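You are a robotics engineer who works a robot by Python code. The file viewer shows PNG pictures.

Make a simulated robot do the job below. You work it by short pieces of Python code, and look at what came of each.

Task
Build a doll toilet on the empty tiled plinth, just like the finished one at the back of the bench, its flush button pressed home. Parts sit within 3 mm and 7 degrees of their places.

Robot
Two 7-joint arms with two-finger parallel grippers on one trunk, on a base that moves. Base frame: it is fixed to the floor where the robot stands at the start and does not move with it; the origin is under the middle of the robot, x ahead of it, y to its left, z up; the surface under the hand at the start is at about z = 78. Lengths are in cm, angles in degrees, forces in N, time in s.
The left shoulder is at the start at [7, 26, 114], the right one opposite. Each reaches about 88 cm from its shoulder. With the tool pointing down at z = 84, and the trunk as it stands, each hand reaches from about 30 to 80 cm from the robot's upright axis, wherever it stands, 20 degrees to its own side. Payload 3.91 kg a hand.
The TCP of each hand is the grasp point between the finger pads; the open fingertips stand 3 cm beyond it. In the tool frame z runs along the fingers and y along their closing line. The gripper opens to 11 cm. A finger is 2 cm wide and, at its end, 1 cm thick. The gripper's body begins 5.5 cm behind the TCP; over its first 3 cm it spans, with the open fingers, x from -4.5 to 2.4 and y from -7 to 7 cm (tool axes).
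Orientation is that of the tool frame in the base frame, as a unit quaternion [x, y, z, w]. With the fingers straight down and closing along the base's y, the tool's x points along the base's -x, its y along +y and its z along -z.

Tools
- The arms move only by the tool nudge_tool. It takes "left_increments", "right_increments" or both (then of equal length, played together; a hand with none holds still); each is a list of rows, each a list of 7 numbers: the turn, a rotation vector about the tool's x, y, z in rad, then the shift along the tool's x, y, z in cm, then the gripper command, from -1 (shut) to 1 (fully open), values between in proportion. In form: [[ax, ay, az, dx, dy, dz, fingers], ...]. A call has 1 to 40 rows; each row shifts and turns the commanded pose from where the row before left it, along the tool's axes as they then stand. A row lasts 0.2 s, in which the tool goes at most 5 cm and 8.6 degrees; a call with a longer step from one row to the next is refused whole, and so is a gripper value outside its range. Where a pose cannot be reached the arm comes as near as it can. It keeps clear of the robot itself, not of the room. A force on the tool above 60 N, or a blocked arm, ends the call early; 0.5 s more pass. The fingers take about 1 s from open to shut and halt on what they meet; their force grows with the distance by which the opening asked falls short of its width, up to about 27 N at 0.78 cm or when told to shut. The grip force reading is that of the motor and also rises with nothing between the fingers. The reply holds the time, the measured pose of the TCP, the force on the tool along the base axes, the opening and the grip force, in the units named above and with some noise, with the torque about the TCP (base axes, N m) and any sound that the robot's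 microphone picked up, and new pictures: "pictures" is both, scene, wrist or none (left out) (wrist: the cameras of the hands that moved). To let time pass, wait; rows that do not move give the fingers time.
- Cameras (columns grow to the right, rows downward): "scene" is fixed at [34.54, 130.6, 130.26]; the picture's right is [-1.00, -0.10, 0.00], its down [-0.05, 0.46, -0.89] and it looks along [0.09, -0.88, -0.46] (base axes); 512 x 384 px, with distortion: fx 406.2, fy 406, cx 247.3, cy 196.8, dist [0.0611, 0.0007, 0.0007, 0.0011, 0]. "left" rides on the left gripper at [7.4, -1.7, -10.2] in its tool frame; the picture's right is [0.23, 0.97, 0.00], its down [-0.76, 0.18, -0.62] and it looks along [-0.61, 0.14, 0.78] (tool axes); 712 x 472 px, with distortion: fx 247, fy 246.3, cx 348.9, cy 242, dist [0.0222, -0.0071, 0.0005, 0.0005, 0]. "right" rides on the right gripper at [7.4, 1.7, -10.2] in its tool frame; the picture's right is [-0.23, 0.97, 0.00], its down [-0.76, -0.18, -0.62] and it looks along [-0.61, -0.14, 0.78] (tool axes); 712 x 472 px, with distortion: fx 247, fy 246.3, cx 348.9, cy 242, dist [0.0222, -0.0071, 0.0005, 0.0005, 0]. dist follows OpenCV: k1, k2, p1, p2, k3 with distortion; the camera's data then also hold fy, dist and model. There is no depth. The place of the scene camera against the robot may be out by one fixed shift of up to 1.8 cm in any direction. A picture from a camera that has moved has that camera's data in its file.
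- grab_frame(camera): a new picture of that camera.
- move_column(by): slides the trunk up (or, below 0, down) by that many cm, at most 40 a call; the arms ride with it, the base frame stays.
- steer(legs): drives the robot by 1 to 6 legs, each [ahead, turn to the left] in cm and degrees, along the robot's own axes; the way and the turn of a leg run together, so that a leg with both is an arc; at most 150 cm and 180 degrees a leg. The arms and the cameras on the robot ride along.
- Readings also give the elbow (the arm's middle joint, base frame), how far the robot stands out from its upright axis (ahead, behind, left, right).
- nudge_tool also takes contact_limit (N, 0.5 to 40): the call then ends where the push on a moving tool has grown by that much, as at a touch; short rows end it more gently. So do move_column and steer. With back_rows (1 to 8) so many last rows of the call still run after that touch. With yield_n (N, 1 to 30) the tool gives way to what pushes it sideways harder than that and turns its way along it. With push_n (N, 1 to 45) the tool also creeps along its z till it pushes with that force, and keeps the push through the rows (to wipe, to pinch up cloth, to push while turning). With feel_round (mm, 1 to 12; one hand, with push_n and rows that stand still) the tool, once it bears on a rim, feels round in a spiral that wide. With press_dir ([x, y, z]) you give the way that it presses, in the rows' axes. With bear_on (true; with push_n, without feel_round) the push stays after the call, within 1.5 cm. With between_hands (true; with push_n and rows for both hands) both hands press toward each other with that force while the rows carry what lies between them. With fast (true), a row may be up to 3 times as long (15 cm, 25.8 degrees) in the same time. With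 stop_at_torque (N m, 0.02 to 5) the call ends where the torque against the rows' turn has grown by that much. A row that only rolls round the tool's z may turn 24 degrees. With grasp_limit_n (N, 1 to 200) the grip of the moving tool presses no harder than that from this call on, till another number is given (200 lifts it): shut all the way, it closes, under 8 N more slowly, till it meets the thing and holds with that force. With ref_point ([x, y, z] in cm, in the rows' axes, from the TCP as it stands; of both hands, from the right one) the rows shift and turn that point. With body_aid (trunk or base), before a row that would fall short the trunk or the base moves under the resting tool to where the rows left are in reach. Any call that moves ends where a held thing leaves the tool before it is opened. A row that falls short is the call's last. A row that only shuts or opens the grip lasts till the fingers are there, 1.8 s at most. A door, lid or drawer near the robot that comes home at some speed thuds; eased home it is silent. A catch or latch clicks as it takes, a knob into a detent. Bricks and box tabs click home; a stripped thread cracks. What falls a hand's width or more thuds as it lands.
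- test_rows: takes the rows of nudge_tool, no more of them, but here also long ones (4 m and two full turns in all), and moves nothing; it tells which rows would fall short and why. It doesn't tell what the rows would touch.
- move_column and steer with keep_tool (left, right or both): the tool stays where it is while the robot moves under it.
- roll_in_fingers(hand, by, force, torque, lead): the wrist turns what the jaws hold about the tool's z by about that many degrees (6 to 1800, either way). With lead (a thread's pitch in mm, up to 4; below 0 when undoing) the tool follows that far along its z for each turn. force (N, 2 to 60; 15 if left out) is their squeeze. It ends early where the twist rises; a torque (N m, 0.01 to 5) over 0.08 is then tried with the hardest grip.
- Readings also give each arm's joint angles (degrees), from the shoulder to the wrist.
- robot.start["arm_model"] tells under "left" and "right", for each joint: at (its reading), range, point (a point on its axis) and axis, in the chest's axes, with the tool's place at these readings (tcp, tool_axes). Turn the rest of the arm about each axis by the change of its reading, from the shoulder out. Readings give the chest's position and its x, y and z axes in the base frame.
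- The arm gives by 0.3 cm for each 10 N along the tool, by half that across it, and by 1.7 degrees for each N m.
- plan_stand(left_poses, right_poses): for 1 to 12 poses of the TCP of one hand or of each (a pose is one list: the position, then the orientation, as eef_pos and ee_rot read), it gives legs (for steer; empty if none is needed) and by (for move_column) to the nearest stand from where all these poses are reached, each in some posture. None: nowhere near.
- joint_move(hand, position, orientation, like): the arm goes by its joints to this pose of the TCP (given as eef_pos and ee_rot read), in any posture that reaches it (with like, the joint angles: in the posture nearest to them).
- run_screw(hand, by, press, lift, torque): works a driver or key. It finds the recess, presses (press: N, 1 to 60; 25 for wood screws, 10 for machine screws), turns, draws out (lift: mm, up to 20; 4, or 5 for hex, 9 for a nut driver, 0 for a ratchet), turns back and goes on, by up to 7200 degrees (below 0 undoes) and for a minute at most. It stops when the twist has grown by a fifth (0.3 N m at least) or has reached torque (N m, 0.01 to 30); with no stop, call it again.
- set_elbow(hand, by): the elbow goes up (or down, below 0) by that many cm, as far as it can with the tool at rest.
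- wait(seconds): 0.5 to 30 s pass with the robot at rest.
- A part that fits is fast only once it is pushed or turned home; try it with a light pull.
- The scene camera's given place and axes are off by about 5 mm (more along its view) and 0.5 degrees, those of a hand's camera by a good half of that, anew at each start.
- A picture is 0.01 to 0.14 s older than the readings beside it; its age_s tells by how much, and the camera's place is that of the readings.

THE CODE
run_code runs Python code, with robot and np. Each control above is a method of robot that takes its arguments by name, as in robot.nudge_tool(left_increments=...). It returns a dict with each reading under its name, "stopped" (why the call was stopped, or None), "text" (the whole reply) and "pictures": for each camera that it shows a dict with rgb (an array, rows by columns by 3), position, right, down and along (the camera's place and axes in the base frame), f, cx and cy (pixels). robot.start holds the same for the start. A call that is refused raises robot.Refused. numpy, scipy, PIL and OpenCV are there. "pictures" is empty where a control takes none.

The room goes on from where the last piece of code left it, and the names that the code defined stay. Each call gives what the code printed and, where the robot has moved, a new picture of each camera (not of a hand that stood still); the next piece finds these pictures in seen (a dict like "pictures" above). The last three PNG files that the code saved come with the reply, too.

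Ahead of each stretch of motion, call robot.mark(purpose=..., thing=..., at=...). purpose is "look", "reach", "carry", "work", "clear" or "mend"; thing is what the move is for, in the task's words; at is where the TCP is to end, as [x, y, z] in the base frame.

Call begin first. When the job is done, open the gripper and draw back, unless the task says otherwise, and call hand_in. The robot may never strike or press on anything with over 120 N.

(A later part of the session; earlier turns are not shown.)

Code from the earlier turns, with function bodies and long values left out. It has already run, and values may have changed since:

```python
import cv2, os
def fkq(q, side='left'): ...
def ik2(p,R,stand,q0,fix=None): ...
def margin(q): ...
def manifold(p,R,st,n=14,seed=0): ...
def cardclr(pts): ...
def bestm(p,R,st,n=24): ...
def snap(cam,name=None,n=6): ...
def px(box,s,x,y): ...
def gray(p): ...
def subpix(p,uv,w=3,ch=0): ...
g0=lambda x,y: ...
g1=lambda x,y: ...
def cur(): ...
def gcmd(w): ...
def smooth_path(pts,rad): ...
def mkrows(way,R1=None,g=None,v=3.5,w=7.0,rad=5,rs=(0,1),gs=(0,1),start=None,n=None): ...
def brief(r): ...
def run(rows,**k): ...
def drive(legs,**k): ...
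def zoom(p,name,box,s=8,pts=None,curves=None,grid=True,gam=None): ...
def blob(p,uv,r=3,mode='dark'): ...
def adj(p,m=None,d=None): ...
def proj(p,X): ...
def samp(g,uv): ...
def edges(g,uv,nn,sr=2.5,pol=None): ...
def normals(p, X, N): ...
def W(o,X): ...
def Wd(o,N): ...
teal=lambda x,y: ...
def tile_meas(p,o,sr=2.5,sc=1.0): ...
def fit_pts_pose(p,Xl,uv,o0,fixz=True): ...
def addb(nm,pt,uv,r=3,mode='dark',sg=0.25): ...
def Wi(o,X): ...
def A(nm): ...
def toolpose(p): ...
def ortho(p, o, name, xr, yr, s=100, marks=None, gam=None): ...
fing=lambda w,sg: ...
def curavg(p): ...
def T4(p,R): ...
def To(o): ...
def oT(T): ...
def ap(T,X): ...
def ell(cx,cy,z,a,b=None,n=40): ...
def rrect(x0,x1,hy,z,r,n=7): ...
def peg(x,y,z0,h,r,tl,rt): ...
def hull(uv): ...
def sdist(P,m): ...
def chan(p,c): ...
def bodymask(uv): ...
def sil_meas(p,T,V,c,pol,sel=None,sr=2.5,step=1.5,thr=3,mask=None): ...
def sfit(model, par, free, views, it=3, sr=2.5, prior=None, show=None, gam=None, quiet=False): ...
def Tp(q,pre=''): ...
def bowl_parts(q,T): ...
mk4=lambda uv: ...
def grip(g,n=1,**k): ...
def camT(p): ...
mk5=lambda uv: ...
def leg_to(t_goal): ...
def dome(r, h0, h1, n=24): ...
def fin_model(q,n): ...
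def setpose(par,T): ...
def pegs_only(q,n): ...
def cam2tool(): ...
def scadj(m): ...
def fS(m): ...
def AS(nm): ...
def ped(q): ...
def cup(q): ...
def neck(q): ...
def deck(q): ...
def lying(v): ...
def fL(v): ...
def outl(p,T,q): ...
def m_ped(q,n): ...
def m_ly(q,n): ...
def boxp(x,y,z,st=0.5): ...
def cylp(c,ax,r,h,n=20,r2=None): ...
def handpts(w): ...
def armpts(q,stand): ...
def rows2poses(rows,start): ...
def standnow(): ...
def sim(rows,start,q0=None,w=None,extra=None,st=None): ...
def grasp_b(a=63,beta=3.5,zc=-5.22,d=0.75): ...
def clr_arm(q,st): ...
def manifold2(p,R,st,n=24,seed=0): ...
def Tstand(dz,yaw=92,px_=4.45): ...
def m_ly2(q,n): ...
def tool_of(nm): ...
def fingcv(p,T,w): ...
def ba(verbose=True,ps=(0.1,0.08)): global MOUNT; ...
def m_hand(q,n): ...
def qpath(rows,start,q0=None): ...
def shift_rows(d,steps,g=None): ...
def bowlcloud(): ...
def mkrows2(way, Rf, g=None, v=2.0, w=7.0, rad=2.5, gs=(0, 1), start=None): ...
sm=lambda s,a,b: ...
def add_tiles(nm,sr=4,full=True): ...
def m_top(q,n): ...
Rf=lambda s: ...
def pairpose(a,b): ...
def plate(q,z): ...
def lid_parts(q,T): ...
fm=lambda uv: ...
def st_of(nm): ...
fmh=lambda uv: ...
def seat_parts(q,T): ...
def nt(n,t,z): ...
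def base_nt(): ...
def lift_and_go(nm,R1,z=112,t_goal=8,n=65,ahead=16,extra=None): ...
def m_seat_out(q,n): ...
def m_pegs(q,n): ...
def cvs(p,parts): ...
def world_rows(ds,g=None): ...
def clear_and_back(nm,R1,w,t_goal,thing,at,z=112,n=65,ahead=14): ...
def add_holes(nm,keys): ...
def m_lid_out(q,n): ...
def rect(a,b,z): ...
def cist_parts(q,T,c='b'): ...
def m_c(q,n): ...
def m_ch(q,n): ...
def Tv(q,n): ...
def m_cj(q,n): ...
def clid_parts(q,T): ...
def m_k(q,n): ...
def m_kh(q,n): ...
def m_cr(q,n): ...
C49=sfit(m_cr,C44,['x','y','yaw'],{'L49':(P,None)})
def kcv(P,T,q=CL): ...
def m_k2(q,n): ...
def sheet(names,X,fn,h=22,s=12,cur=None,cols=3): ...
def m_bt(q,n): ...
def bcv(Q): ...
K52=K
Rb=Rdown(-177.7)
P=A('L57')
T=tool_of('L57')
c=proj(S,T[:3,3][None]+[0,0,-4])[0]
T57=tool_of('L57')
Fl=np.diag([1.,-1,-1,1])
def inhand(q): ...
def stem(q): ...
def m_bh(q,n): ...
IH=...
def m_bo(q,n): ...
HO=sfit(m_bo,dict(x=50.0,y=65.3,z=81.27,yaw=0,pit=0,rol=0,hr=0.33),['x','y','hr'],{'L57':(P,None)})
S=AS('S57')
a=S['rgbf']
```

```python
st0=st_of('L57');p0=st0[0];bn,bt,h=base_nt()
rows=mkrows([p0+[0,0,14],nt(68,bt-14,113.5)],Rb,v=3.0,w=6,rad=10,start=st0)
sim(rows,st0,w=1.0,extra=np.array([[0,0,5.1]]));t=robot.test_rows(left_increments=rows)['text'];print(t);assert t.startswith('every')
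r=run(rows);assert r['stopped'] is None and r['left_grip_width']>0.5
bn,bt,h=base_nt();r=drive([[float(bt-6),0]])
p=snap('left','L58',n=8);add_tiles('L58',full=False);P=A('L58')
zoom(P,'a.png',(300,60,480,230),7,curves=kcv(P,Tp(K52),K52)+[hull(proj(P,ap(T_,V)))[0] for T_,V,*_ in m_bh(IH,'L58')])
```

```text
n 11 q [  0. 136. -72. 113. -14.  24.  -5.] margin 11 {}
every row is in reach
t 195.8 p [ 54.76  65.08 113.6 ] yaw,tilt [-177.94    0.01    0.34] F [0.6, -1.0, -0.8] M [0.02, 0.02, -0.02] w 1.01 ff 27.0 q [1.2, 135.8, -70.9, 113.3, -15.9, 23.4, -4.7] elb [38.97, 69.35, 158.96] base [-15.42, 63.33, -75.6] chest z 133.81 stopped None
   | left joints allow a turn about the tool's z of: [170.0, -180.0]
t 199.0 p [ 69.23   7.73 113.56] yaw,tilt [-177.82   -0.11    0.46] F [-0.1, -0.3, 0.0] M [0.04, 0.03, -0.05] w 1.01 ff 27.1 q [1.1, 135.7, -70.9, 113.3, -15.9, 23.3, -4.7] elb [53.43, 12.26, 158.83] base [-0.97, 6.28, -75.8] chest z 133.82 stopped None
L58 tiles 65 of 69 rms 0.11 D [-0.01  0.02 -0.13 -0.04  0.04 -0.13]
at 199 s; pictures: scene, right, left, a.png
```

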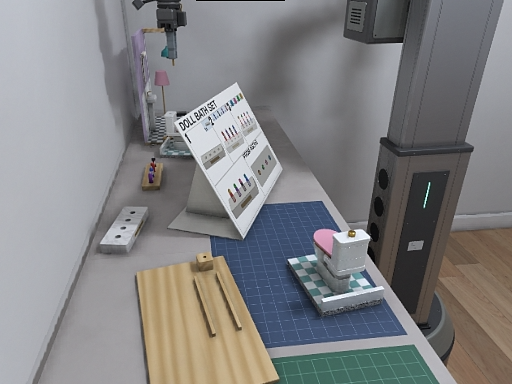

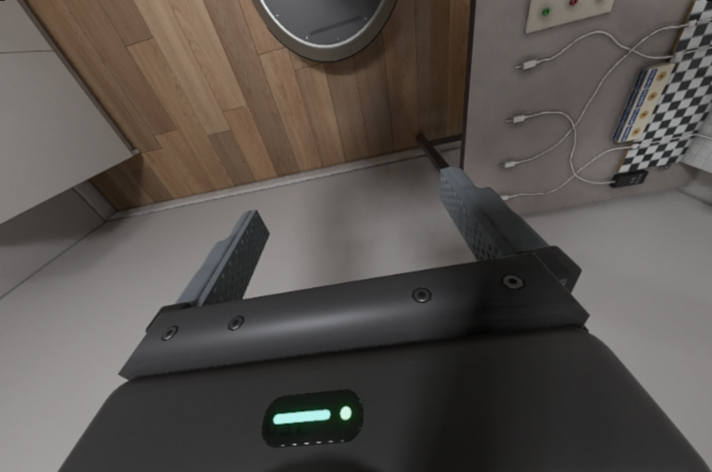

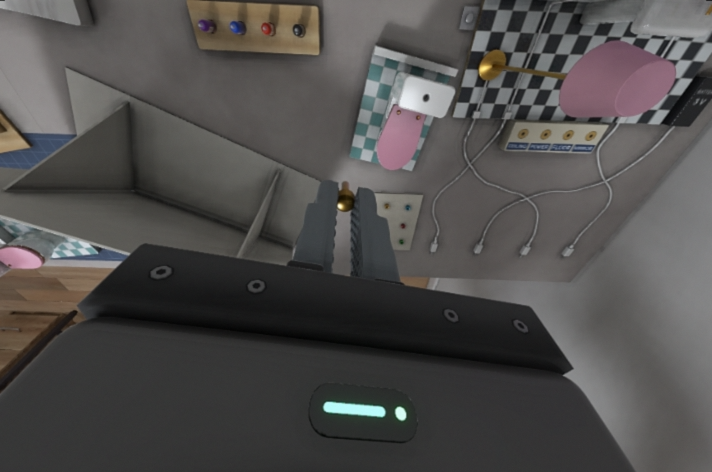

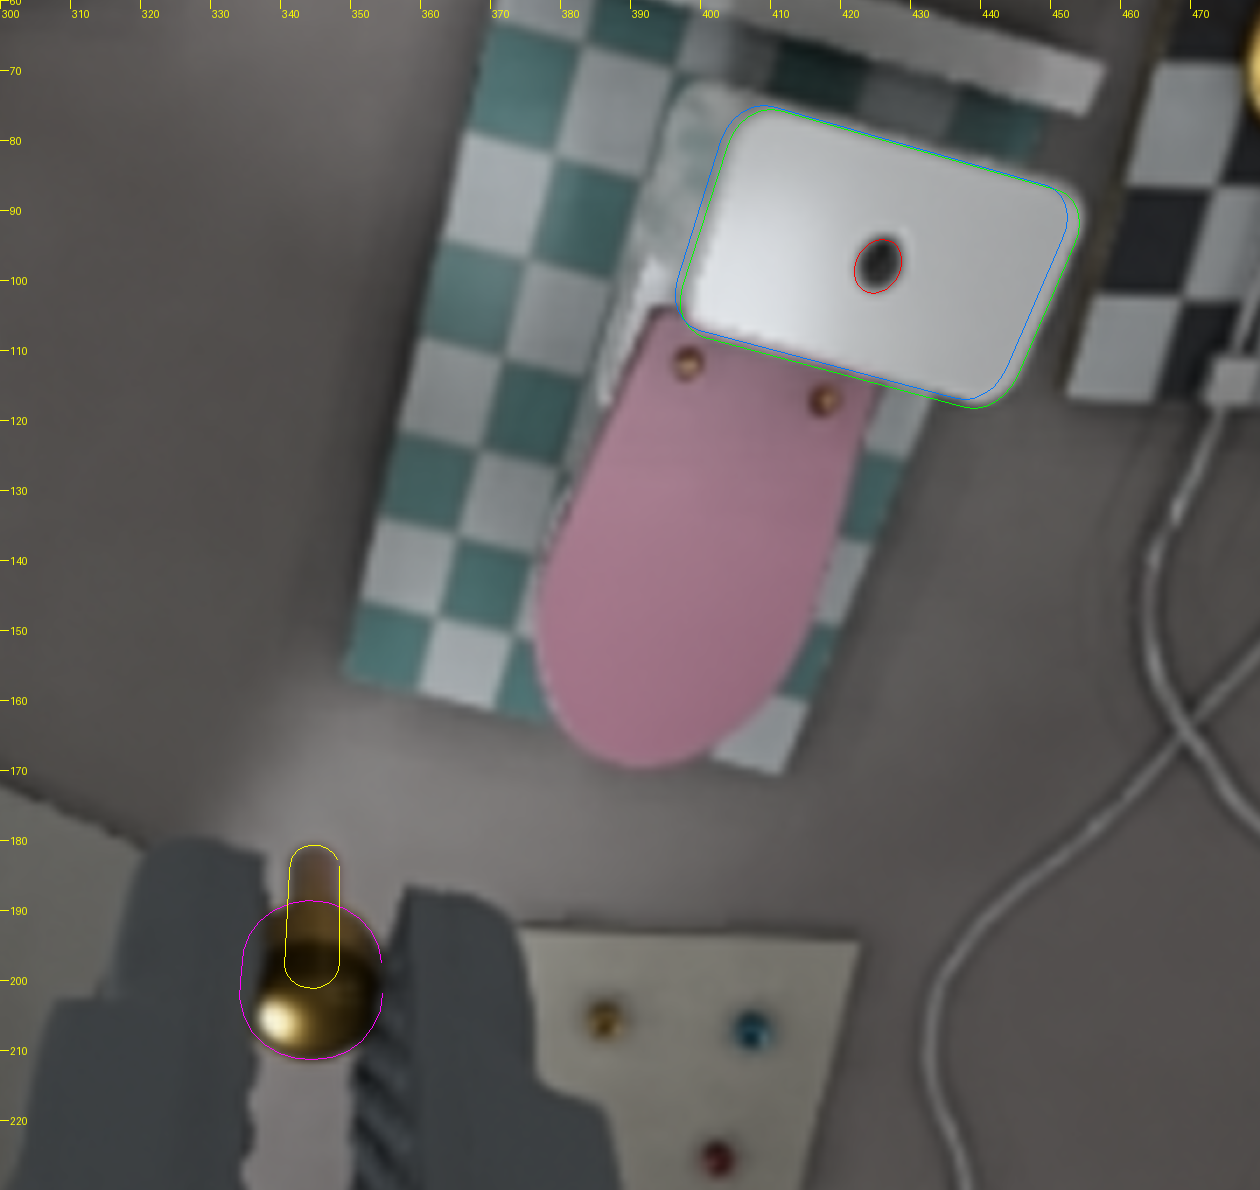

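```python
st0=st_of('L58');gp=np.array([73.91,0.09,98.3])
rows=mkrows([gp+[0,0,7],gp],Rb,v=2.4,rad=6,start=st0)
sim(rows,st0,w=1.0);t=robot.test_rows(left_increments=rows)['text'];print(t);assert t.startswith('every')
r=run(rows)
p=snap('left','L59',n=12);add_tiles('L59',full=False);P=A('L59');T=tool_of('L59');print(T)
def m_k3(q,n):
    T=Tp(q);return [(T,ell(0,0,0,q['hr'],n=24),'y',1,lambda X:X[:,0]>-0.25)]
q=dict(K52);q['z']=91.66
K59=sfit(m_k3,q,['x','y'],{'L59':(P,None)})
tip=ap(T@inhand(IH),np.array([[0,0,-IH['L']]]))[0];print('tip',tip,'need',K59['x']-tip[0],K59['y']-tip[1],'gap',tip[2]-K59['z'])
zoom(P,'a.png',(290,130,410,225),11,curves=kcv(P,Tp(K59),K59)+[hull(proj(P,ap(T_,V)))[0] for T_,V,*_ in m_bh(IH,'L59')])
```

```text
n 10 q [-20. 112. -45.  95. -23.  16.  -2.] margin 12 {'body-lamp': (4.0, 9)}
every row is in reach
t 201.4 p [74.1   0.19 98.32] yaw,tilt [-177.94   -0.35   -0.11] F [-0.3, -1.0, 0.8] M [0.01, -0.01, -0.01] w 1.01 ff 27.1 q [-19.3, 111.6, -44.6, 95.2, -24.0, 15.2, -2.4] elb [62.25, 9.01, 144.6] base [-0.8, 5.82, -75.3] chest z 133.74 stopped None
   | left joints allow a turn about the tool's z of: [190.0, -180.0]
L59 tiles 36 of 37 rms 0.08 D [-0.03  0.05 -0.04  0.05  0.04 -0.03]
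[[ 1.    0.04  0.   73.89]
 [ 0.04 -1.   -0.    0.34]
 [ 0.    0.   -1.   98.32]
 [ 0.    0.    0.    1.  ]]
   L59 0 16 med -0.04 sd 0.12
{'x': '73.935(0.009)', 'y': '0.083(0.008)'}
tip [73.92  0.33 93.2 ] need 0.015262173029000792 -0.24596414322962673 gap 1.5418644828412624
at 201 s; pictures: scene, right, left, a.png
```

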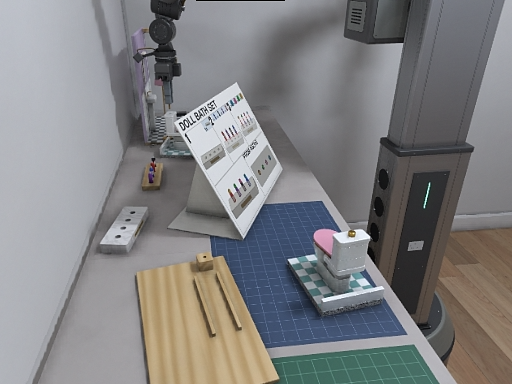

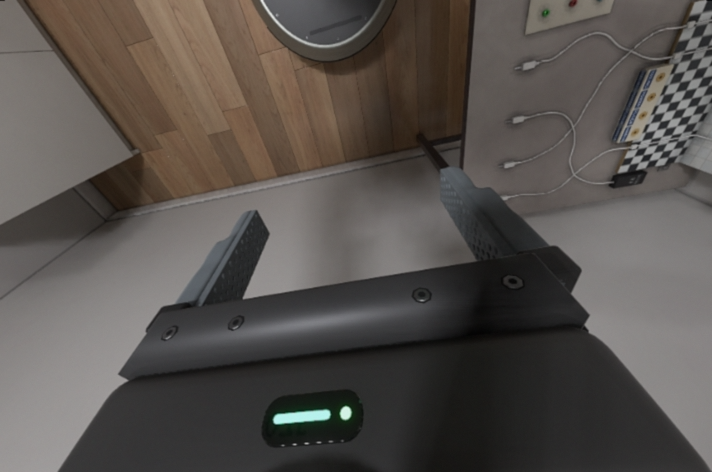

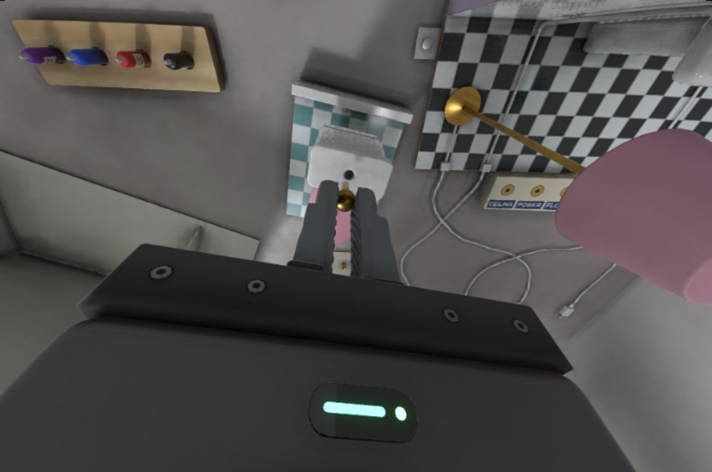

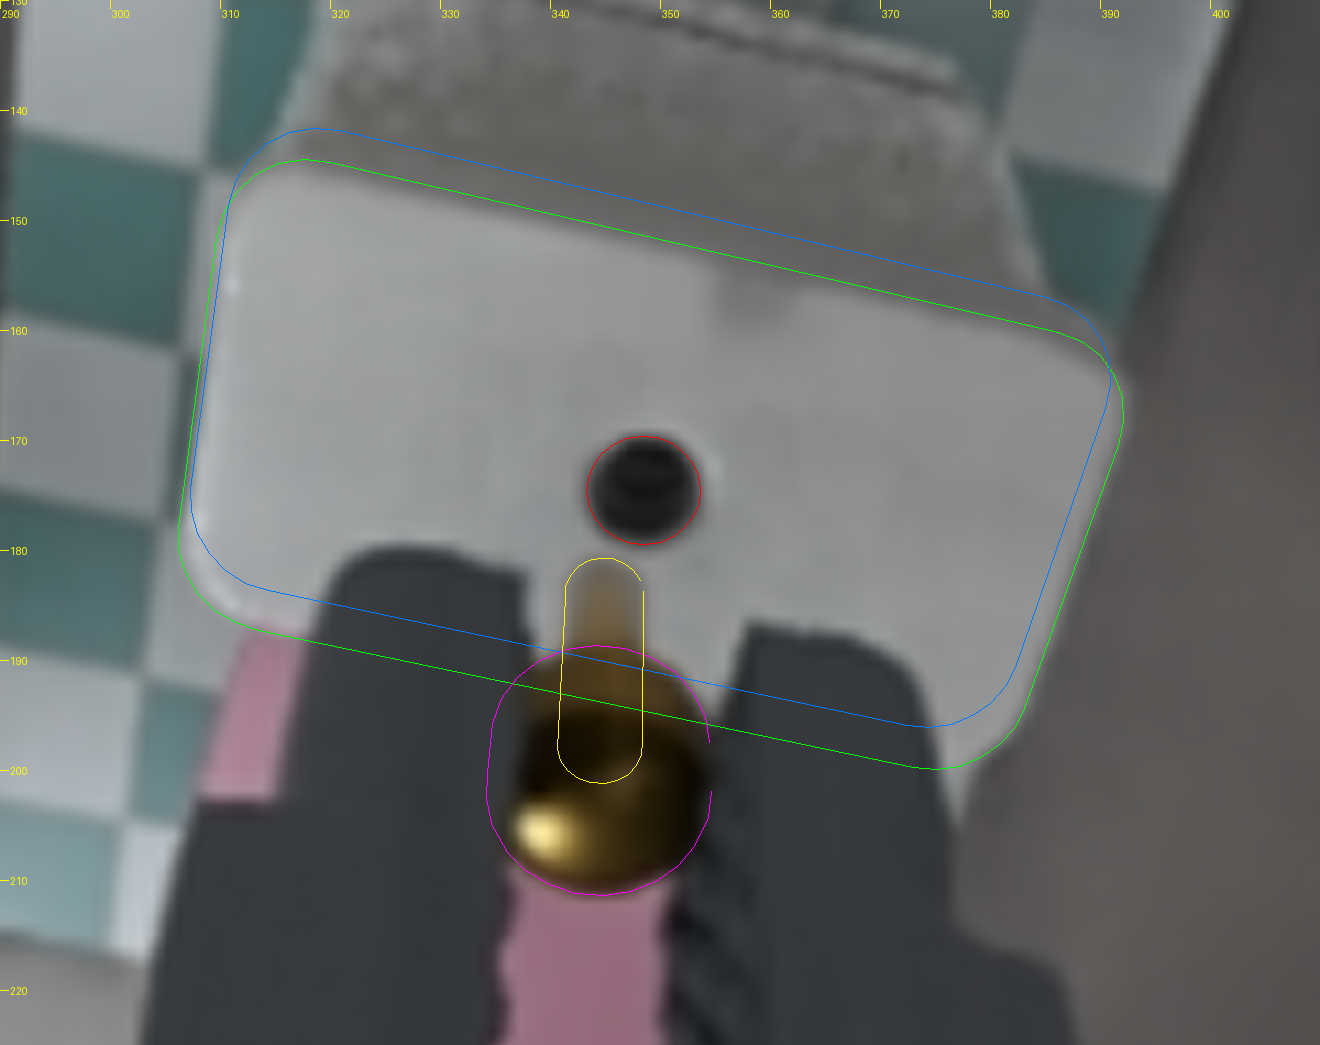

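```python
r=run(world_rows([[-0.01,-0.14,-0.45],[0,-0.08,-0.45],[0,0,-0.3]]))
def chk(nm,fit=True):
    p=snap('left',nm,n=12);add_tiles(nm,full=False);P=A(nm);T=tool_of(nm)
    def m_k4(q,n):
        T_=Tp(q);V=np.vstack([rrect(-q['a'],q['a'],q['b'],z,q['r']) for z in(-0.06,-q['t'])])
        return [(T_,ell(0,0,0,q['hr'],n=24),'b',1,lambda X:X[:,0]>0.05)]
    K=sfit(m_k4,K59,['x','y'],{nm:(P,None)},sr=1.5) if fit else K59
    Tb=T@inhand(IH);tip=ap(Tb,np.array([[0,0,-IH['L']]]))[0];print('tool',T[:3,3],'tip',tip,'to hole',K['x']-tip[0],K['y']-tip[1],'gap',tip[2]-K['z'],'head base over lid',Tb[2,3]-K['z'])
    zoom(P,'a.png',(290,130,410,225),11,curves=kcv(P,Tp(K59),K59)+[hull(proj(P,ap(T_,V)))[0] for T_,V,*_ in m_bh(IH,nm)])
    zoom(P,'b.png',(320,160,375,220),18)
    return P,T
P,T=chk('L60')
```

```text
t 202.2 p [74.03  0.04 97.04] yaw,tilt [-177.82   -0.35   -0.11] F [-0.3, 0.5, -0.7] M [-0.02, -0.03, 0.0] w 1.01 ff 26.2 q [-22.5, 110.1, -41.8, 94.0, -23.8, 14.5, -2.4] elb [63.03, 8.84, 143.3] base [-0.8, 5.82, -75.3] chest z 133.84 stopped None
   | left joints allow a turn about the tool's z of: [190.0, -180.0]
L60 tiles 37 of 37 rms 0.1 D [-0.04  0.02 -0.01  0.03  0.07  0.06]
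   L60 0 12 med -0.04 sd 0.22
{'x': '73.918(0.010)', 'y': '0.094(0.010)'}
tool [73.91  0.16 97.13] tip [73.94  0.14 92.01] to hole -0.024525146528574737 -0.049017113427907905 gap 0.3474516925927844 head base over lid 2.368878144265679
at 202 s; pictures: scene, left, a.png, b.png
```

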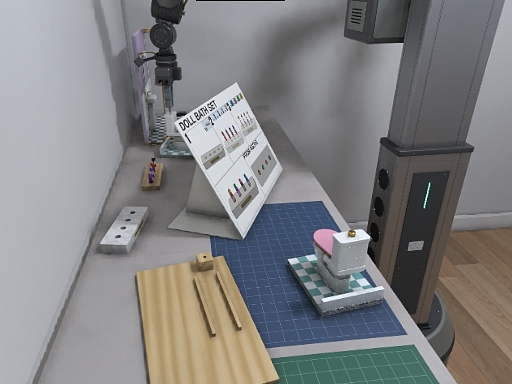

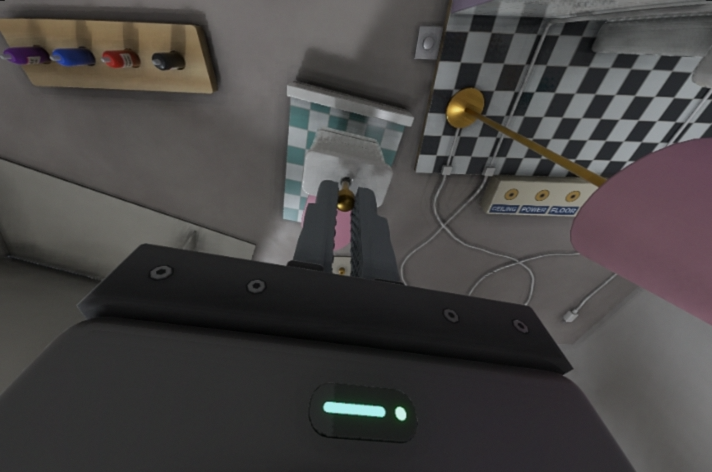

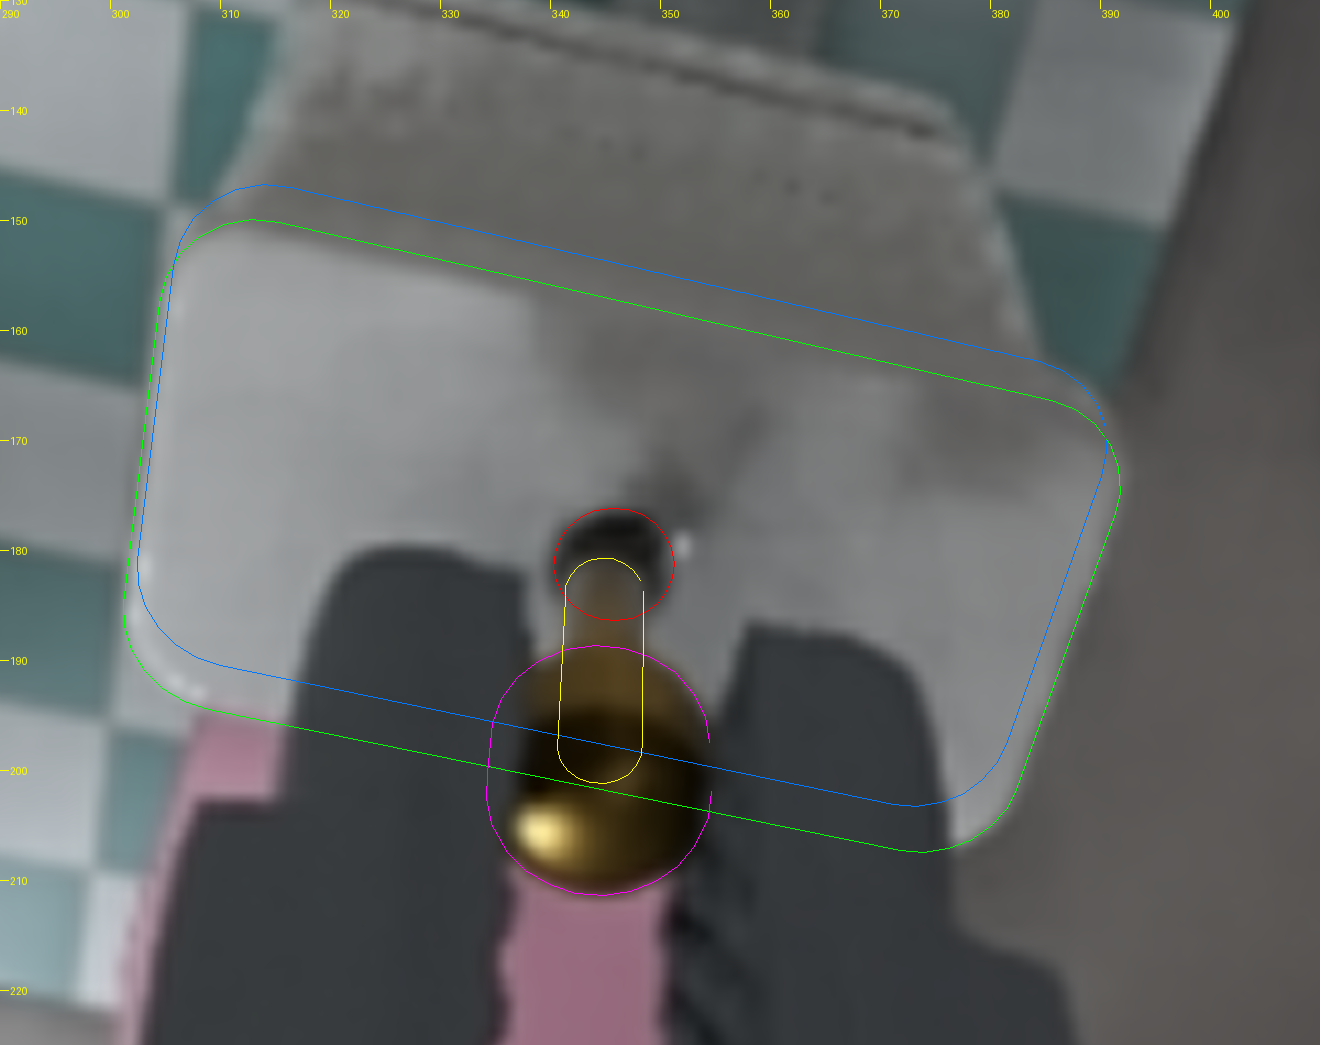

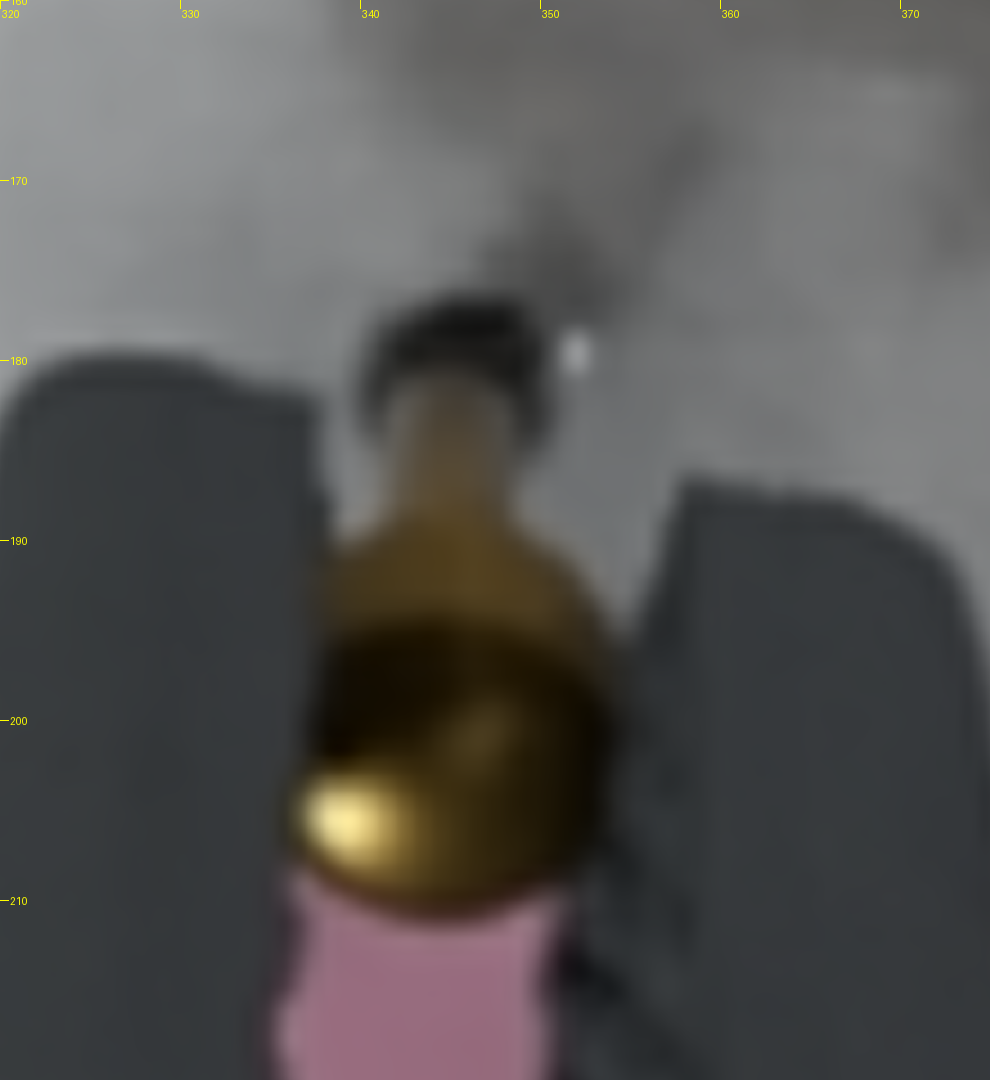

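```python
r=run(world_rows([[-0.03,-0.02,-0.2]]+[[0,0,-0.2]]*4+[[0,0,-0.14]]*11),contact_limit=3)
P,T=chk('L61',fit=False)
```

```text
t 204.2 p [73.88  0.   96.02] yaw,tilt [-177.82   -0.35   -0.11] F [-0.4, 0.2, -1.5] M [0.02, -0.02, -0.02] w 1.01 ff 27.1 q [-23.8, 108.6, -39.8, 93.2, -24.7, 13.7, -3.0] elb [62.85, 8.72, 142.14] base [-0.8, 5.82, -75.3] chest z 133.83 stopped stopped in row 7 (left hand): the force on the tool changed by as much as was asked; the commanded pose now lies on the row's line, as far along as the tool got
   | left joints allow a turn about the tool's z of: [190.0, -180.0]
   | stopped in row 7 (left hand): the force on the tool changed by as much as was asked; the commanded pose now lies on the row's line, as far along as the tool got
L61 tiles 35 of 35 rms 0.1 D [-0.02 -0.01  0.   -0.    0.02  0.02]
tool [73.81  0.03 96.04] tip [73.83  0.03 90.92] to hole 0.10149461496413892 0.05657050483639087 gap -0.7437885558545076 head base over lid 1.27764820749357
at 204 s; pictures: scene, left, a.png, b.png
```

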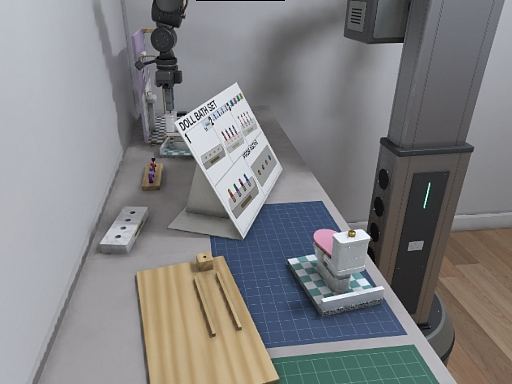

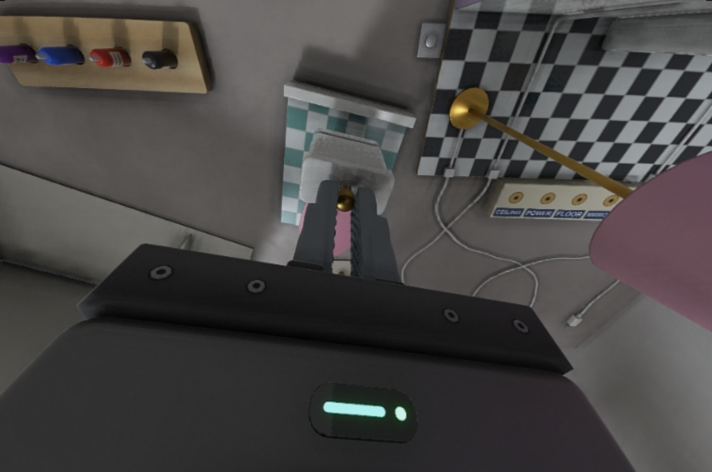

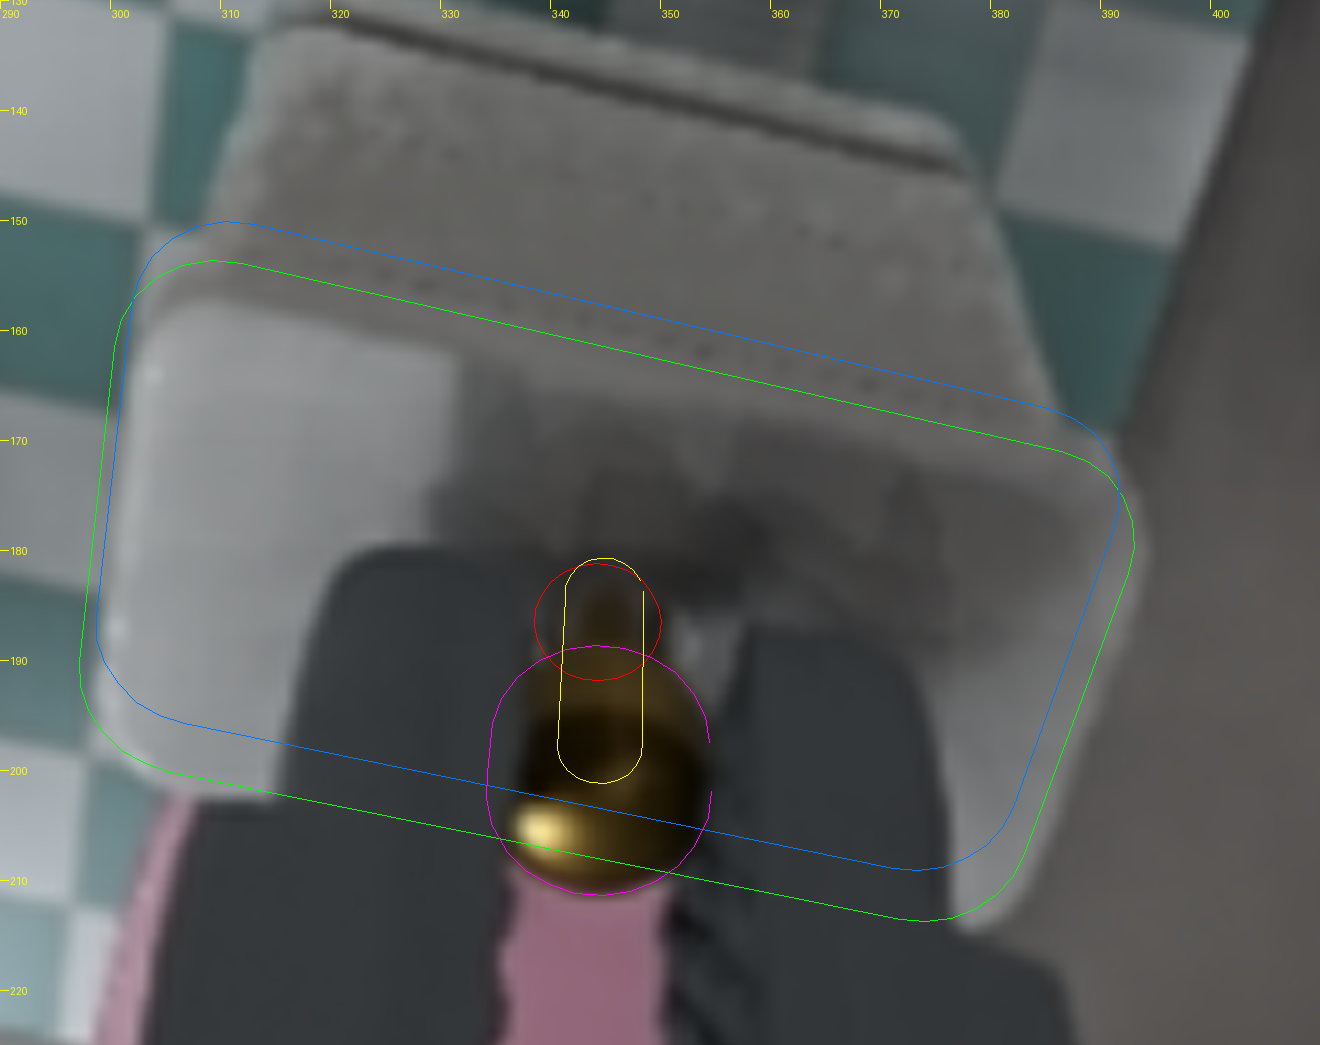

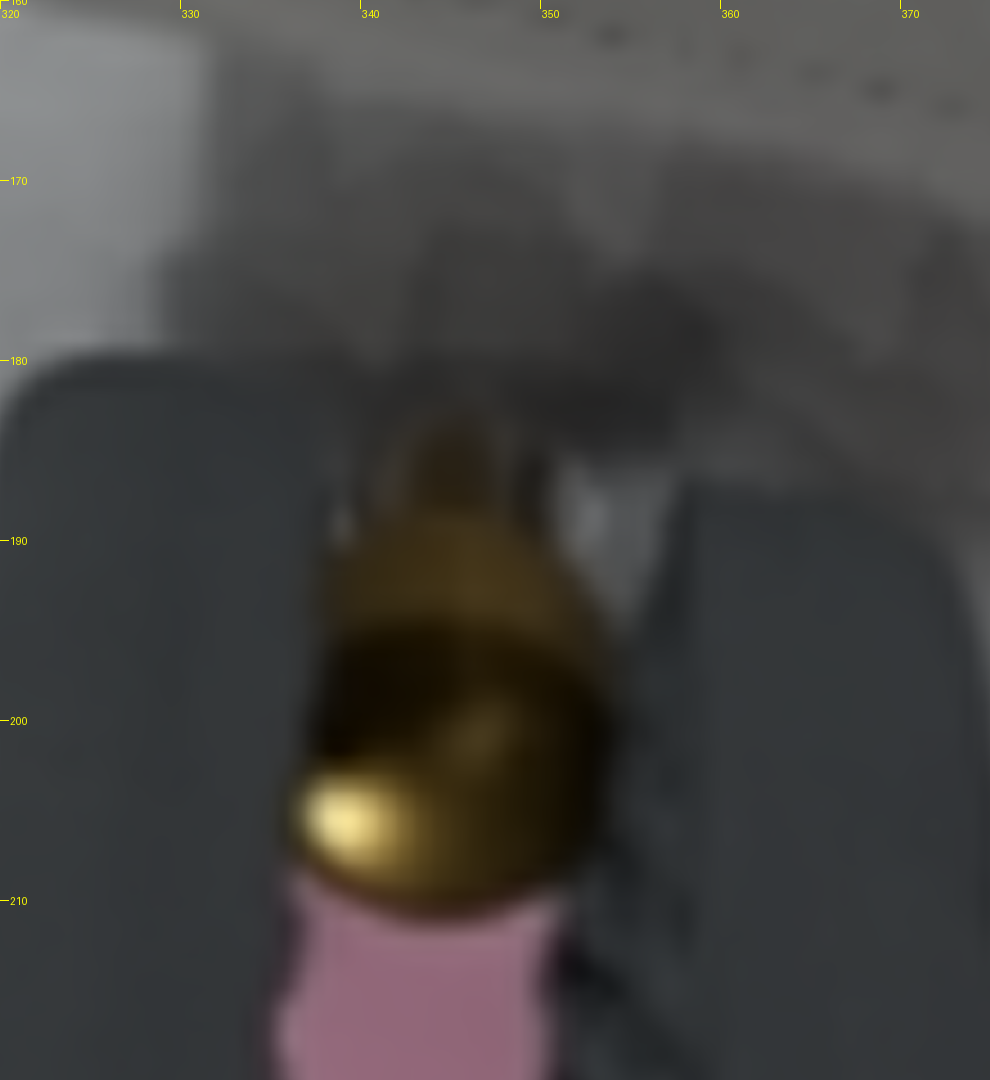

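```python
def lidfit(nm,K0=None,show=False):
    P=A(nm)
    def m(q,n):
        T_=Tp(q);V=np.vstack([rrect(-q['a'],q['a'],q['b'],z,q['r']) for z in(-0.06,-q['t'])])
        return [(T_,V,'rb',1,lambda X:(X[:,1]>2.5)&(X[:,0]<1.0)),(T_,V,'y',-1,lambda X:(X[:,1]<-2.7)&(X[:,0]<0.9)&(X[:,0]>-1.2)),
                (T_,rrect(-q['a']+0.12,q['a']-0.12,q['b']-0.12,-0.02,q['r']),'y',-1,lambda X:(X[:,0]>1.4)&(X[:,1]>1.3)&(X[:,1]<2.4))]
    return sfit(m,K0 or K59,['x','y'],{nm:(P,None)},sr=3,show={'c.png':(nm,(290,130,410,225),11)} if show else None)
def line_pos(nm):
    # x of the dark seam between cistern and deck, at its known height
    P=A(nm);ys=np.linspace(-1.8,1.8,25);xs=np.arange(0.9,2.1,0.01);T_=Tp(C49)
    gx,gy=np.meshgrid(xs,ys);uv=proj(P,ap(T_,np.c_[gx.ravel(),gy.ravel(),np.full(gx.size,-C49['h'])])).astype(np.float32)
    im=cv2.remap(chan(P,'y').astype(np.float32),uv[:,0].reshape(gx.shape),uv[:,1].reshape(gx.shape),cv2.INTER_CUBIC).mean(0)
    return xs[np.argmin(im)]
for nm in['L52','L59','L60','L61']:
    lidfit(nm,show=nm=='L61');print(nm,'seam',line_pos(nm))
```

```text
L52 1 21 med -0.03 sd 0.33
   L52 2 13 med 0.03 sd 0.09
{'x': '73.975(0.005)', 'y': '0.118(0.006)'}
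L52 seam 1.9200000000000008
   L59 1 18 med -0.02 sd 0.08
   L59 2 11 med -0.01 sd 0.07
{'x': '73.988(0.006)', 'y': '0.088(0.006)'}
L59 seam 2.040000000000001
   L60 1 19 med -0.03 sd 0.14
   L60 2 11 med -0.03 sd 0.11
{'x': '73.978(0.006)', 'y': '0.089(0.006)'}
L60 seam 1.8600000000000008
   L61 1 19 med -0.02 sd 0.11
   L61 2 12 med -0.00 sd 0.17
{'x': '73.839(0.006)', 'y': '-0.022(0.005)'}
L61 seam 1.4200000000000004
at 204 s; pictures: c.png
```

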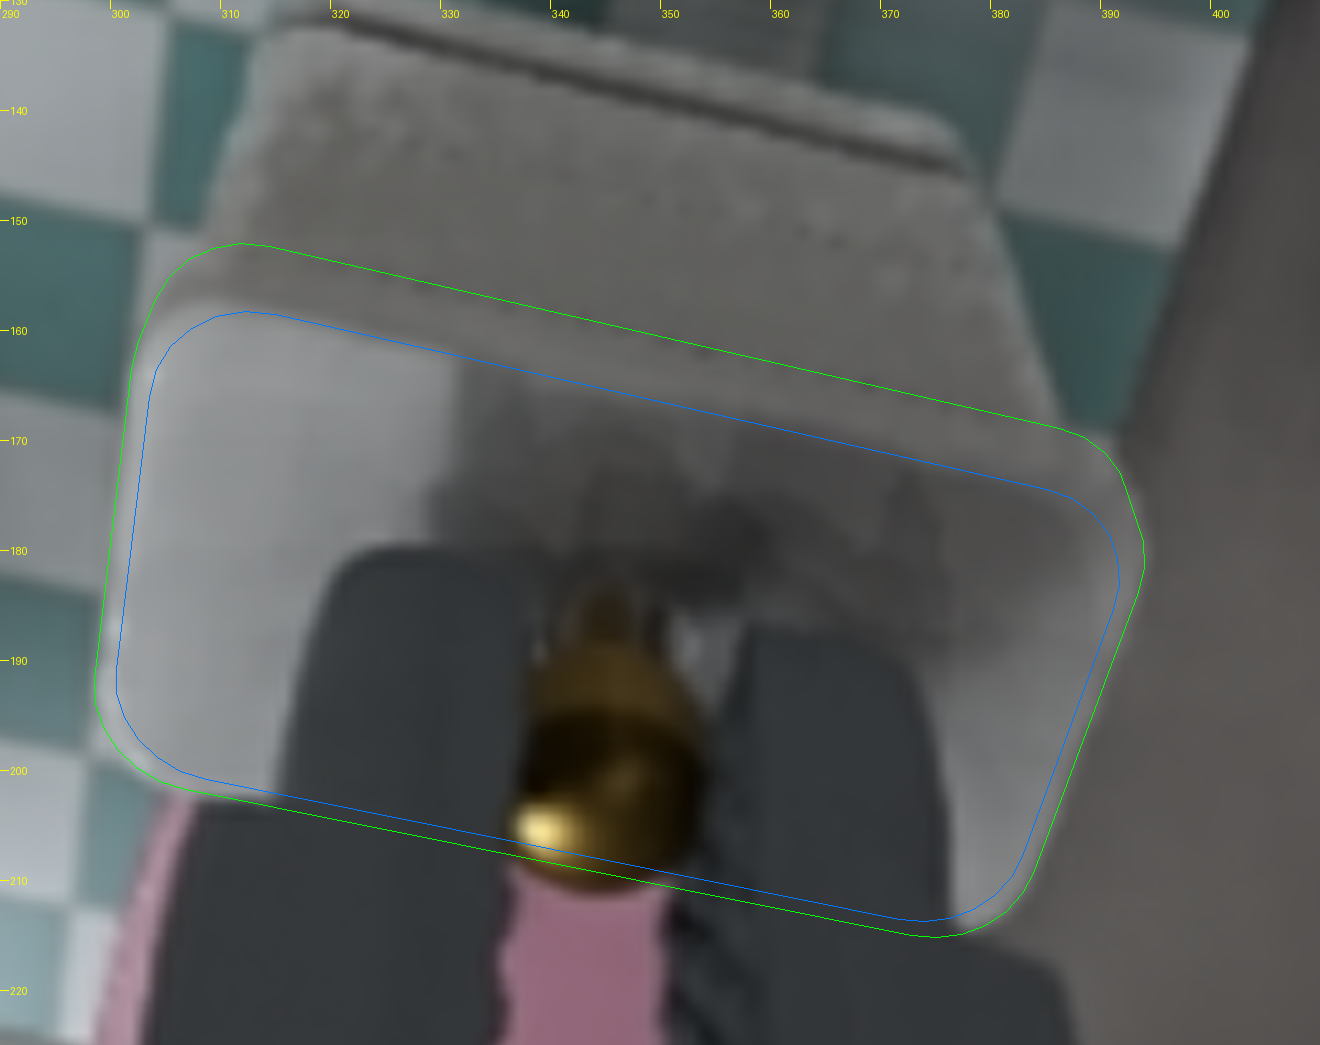

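```python
r=run(world_rows([[0.09,0.08,-0.03],[0.05,0.04,-0.07]]))
P,T=chk('L62',fit=False);lidfit('L62',show=True);print(line_pos('L62'))
```

```text
t 204.9 p [74.    0.08 96.05] yaw,tilt [-177.82   -0.35   -0.11] F [-0.8, 0.2, -1.4] M [0.02, -0.02, 0.02] w 1.01 ff 27.6 q [-23.8, 108.5, -40.1, 92.8, -24.6, 13.9, -3.2] elb [62.75, 8.84, 142.44] base [-0.8, 5.82, -75.3] chest z 133.83 stopped None
   | left joints allow a turn about the tool's z of: [190.0, -180.0]
L62 tiles 32 of 36 rms 0.09 D [-0.02  0.   -0.09 -0.08  0.02 -0.04]
tool [73.97  0.17 96.  ] tip [74.    0.16 90.88] to hole -0.06451280920637714 -0.07669859091645058 gap -0.7774369891419894 head base over lid 1.2439952137600443
   L62 1 19 med -0.01 sd 0.14
   L62 2 12 med -0.00 sd 0.08
{'x': '74.068(0.006)', 'y': '0.122(0.005)'}
1.8800000000000008
at 205 s; pictures: scene, a.png, b.png, c.png
```

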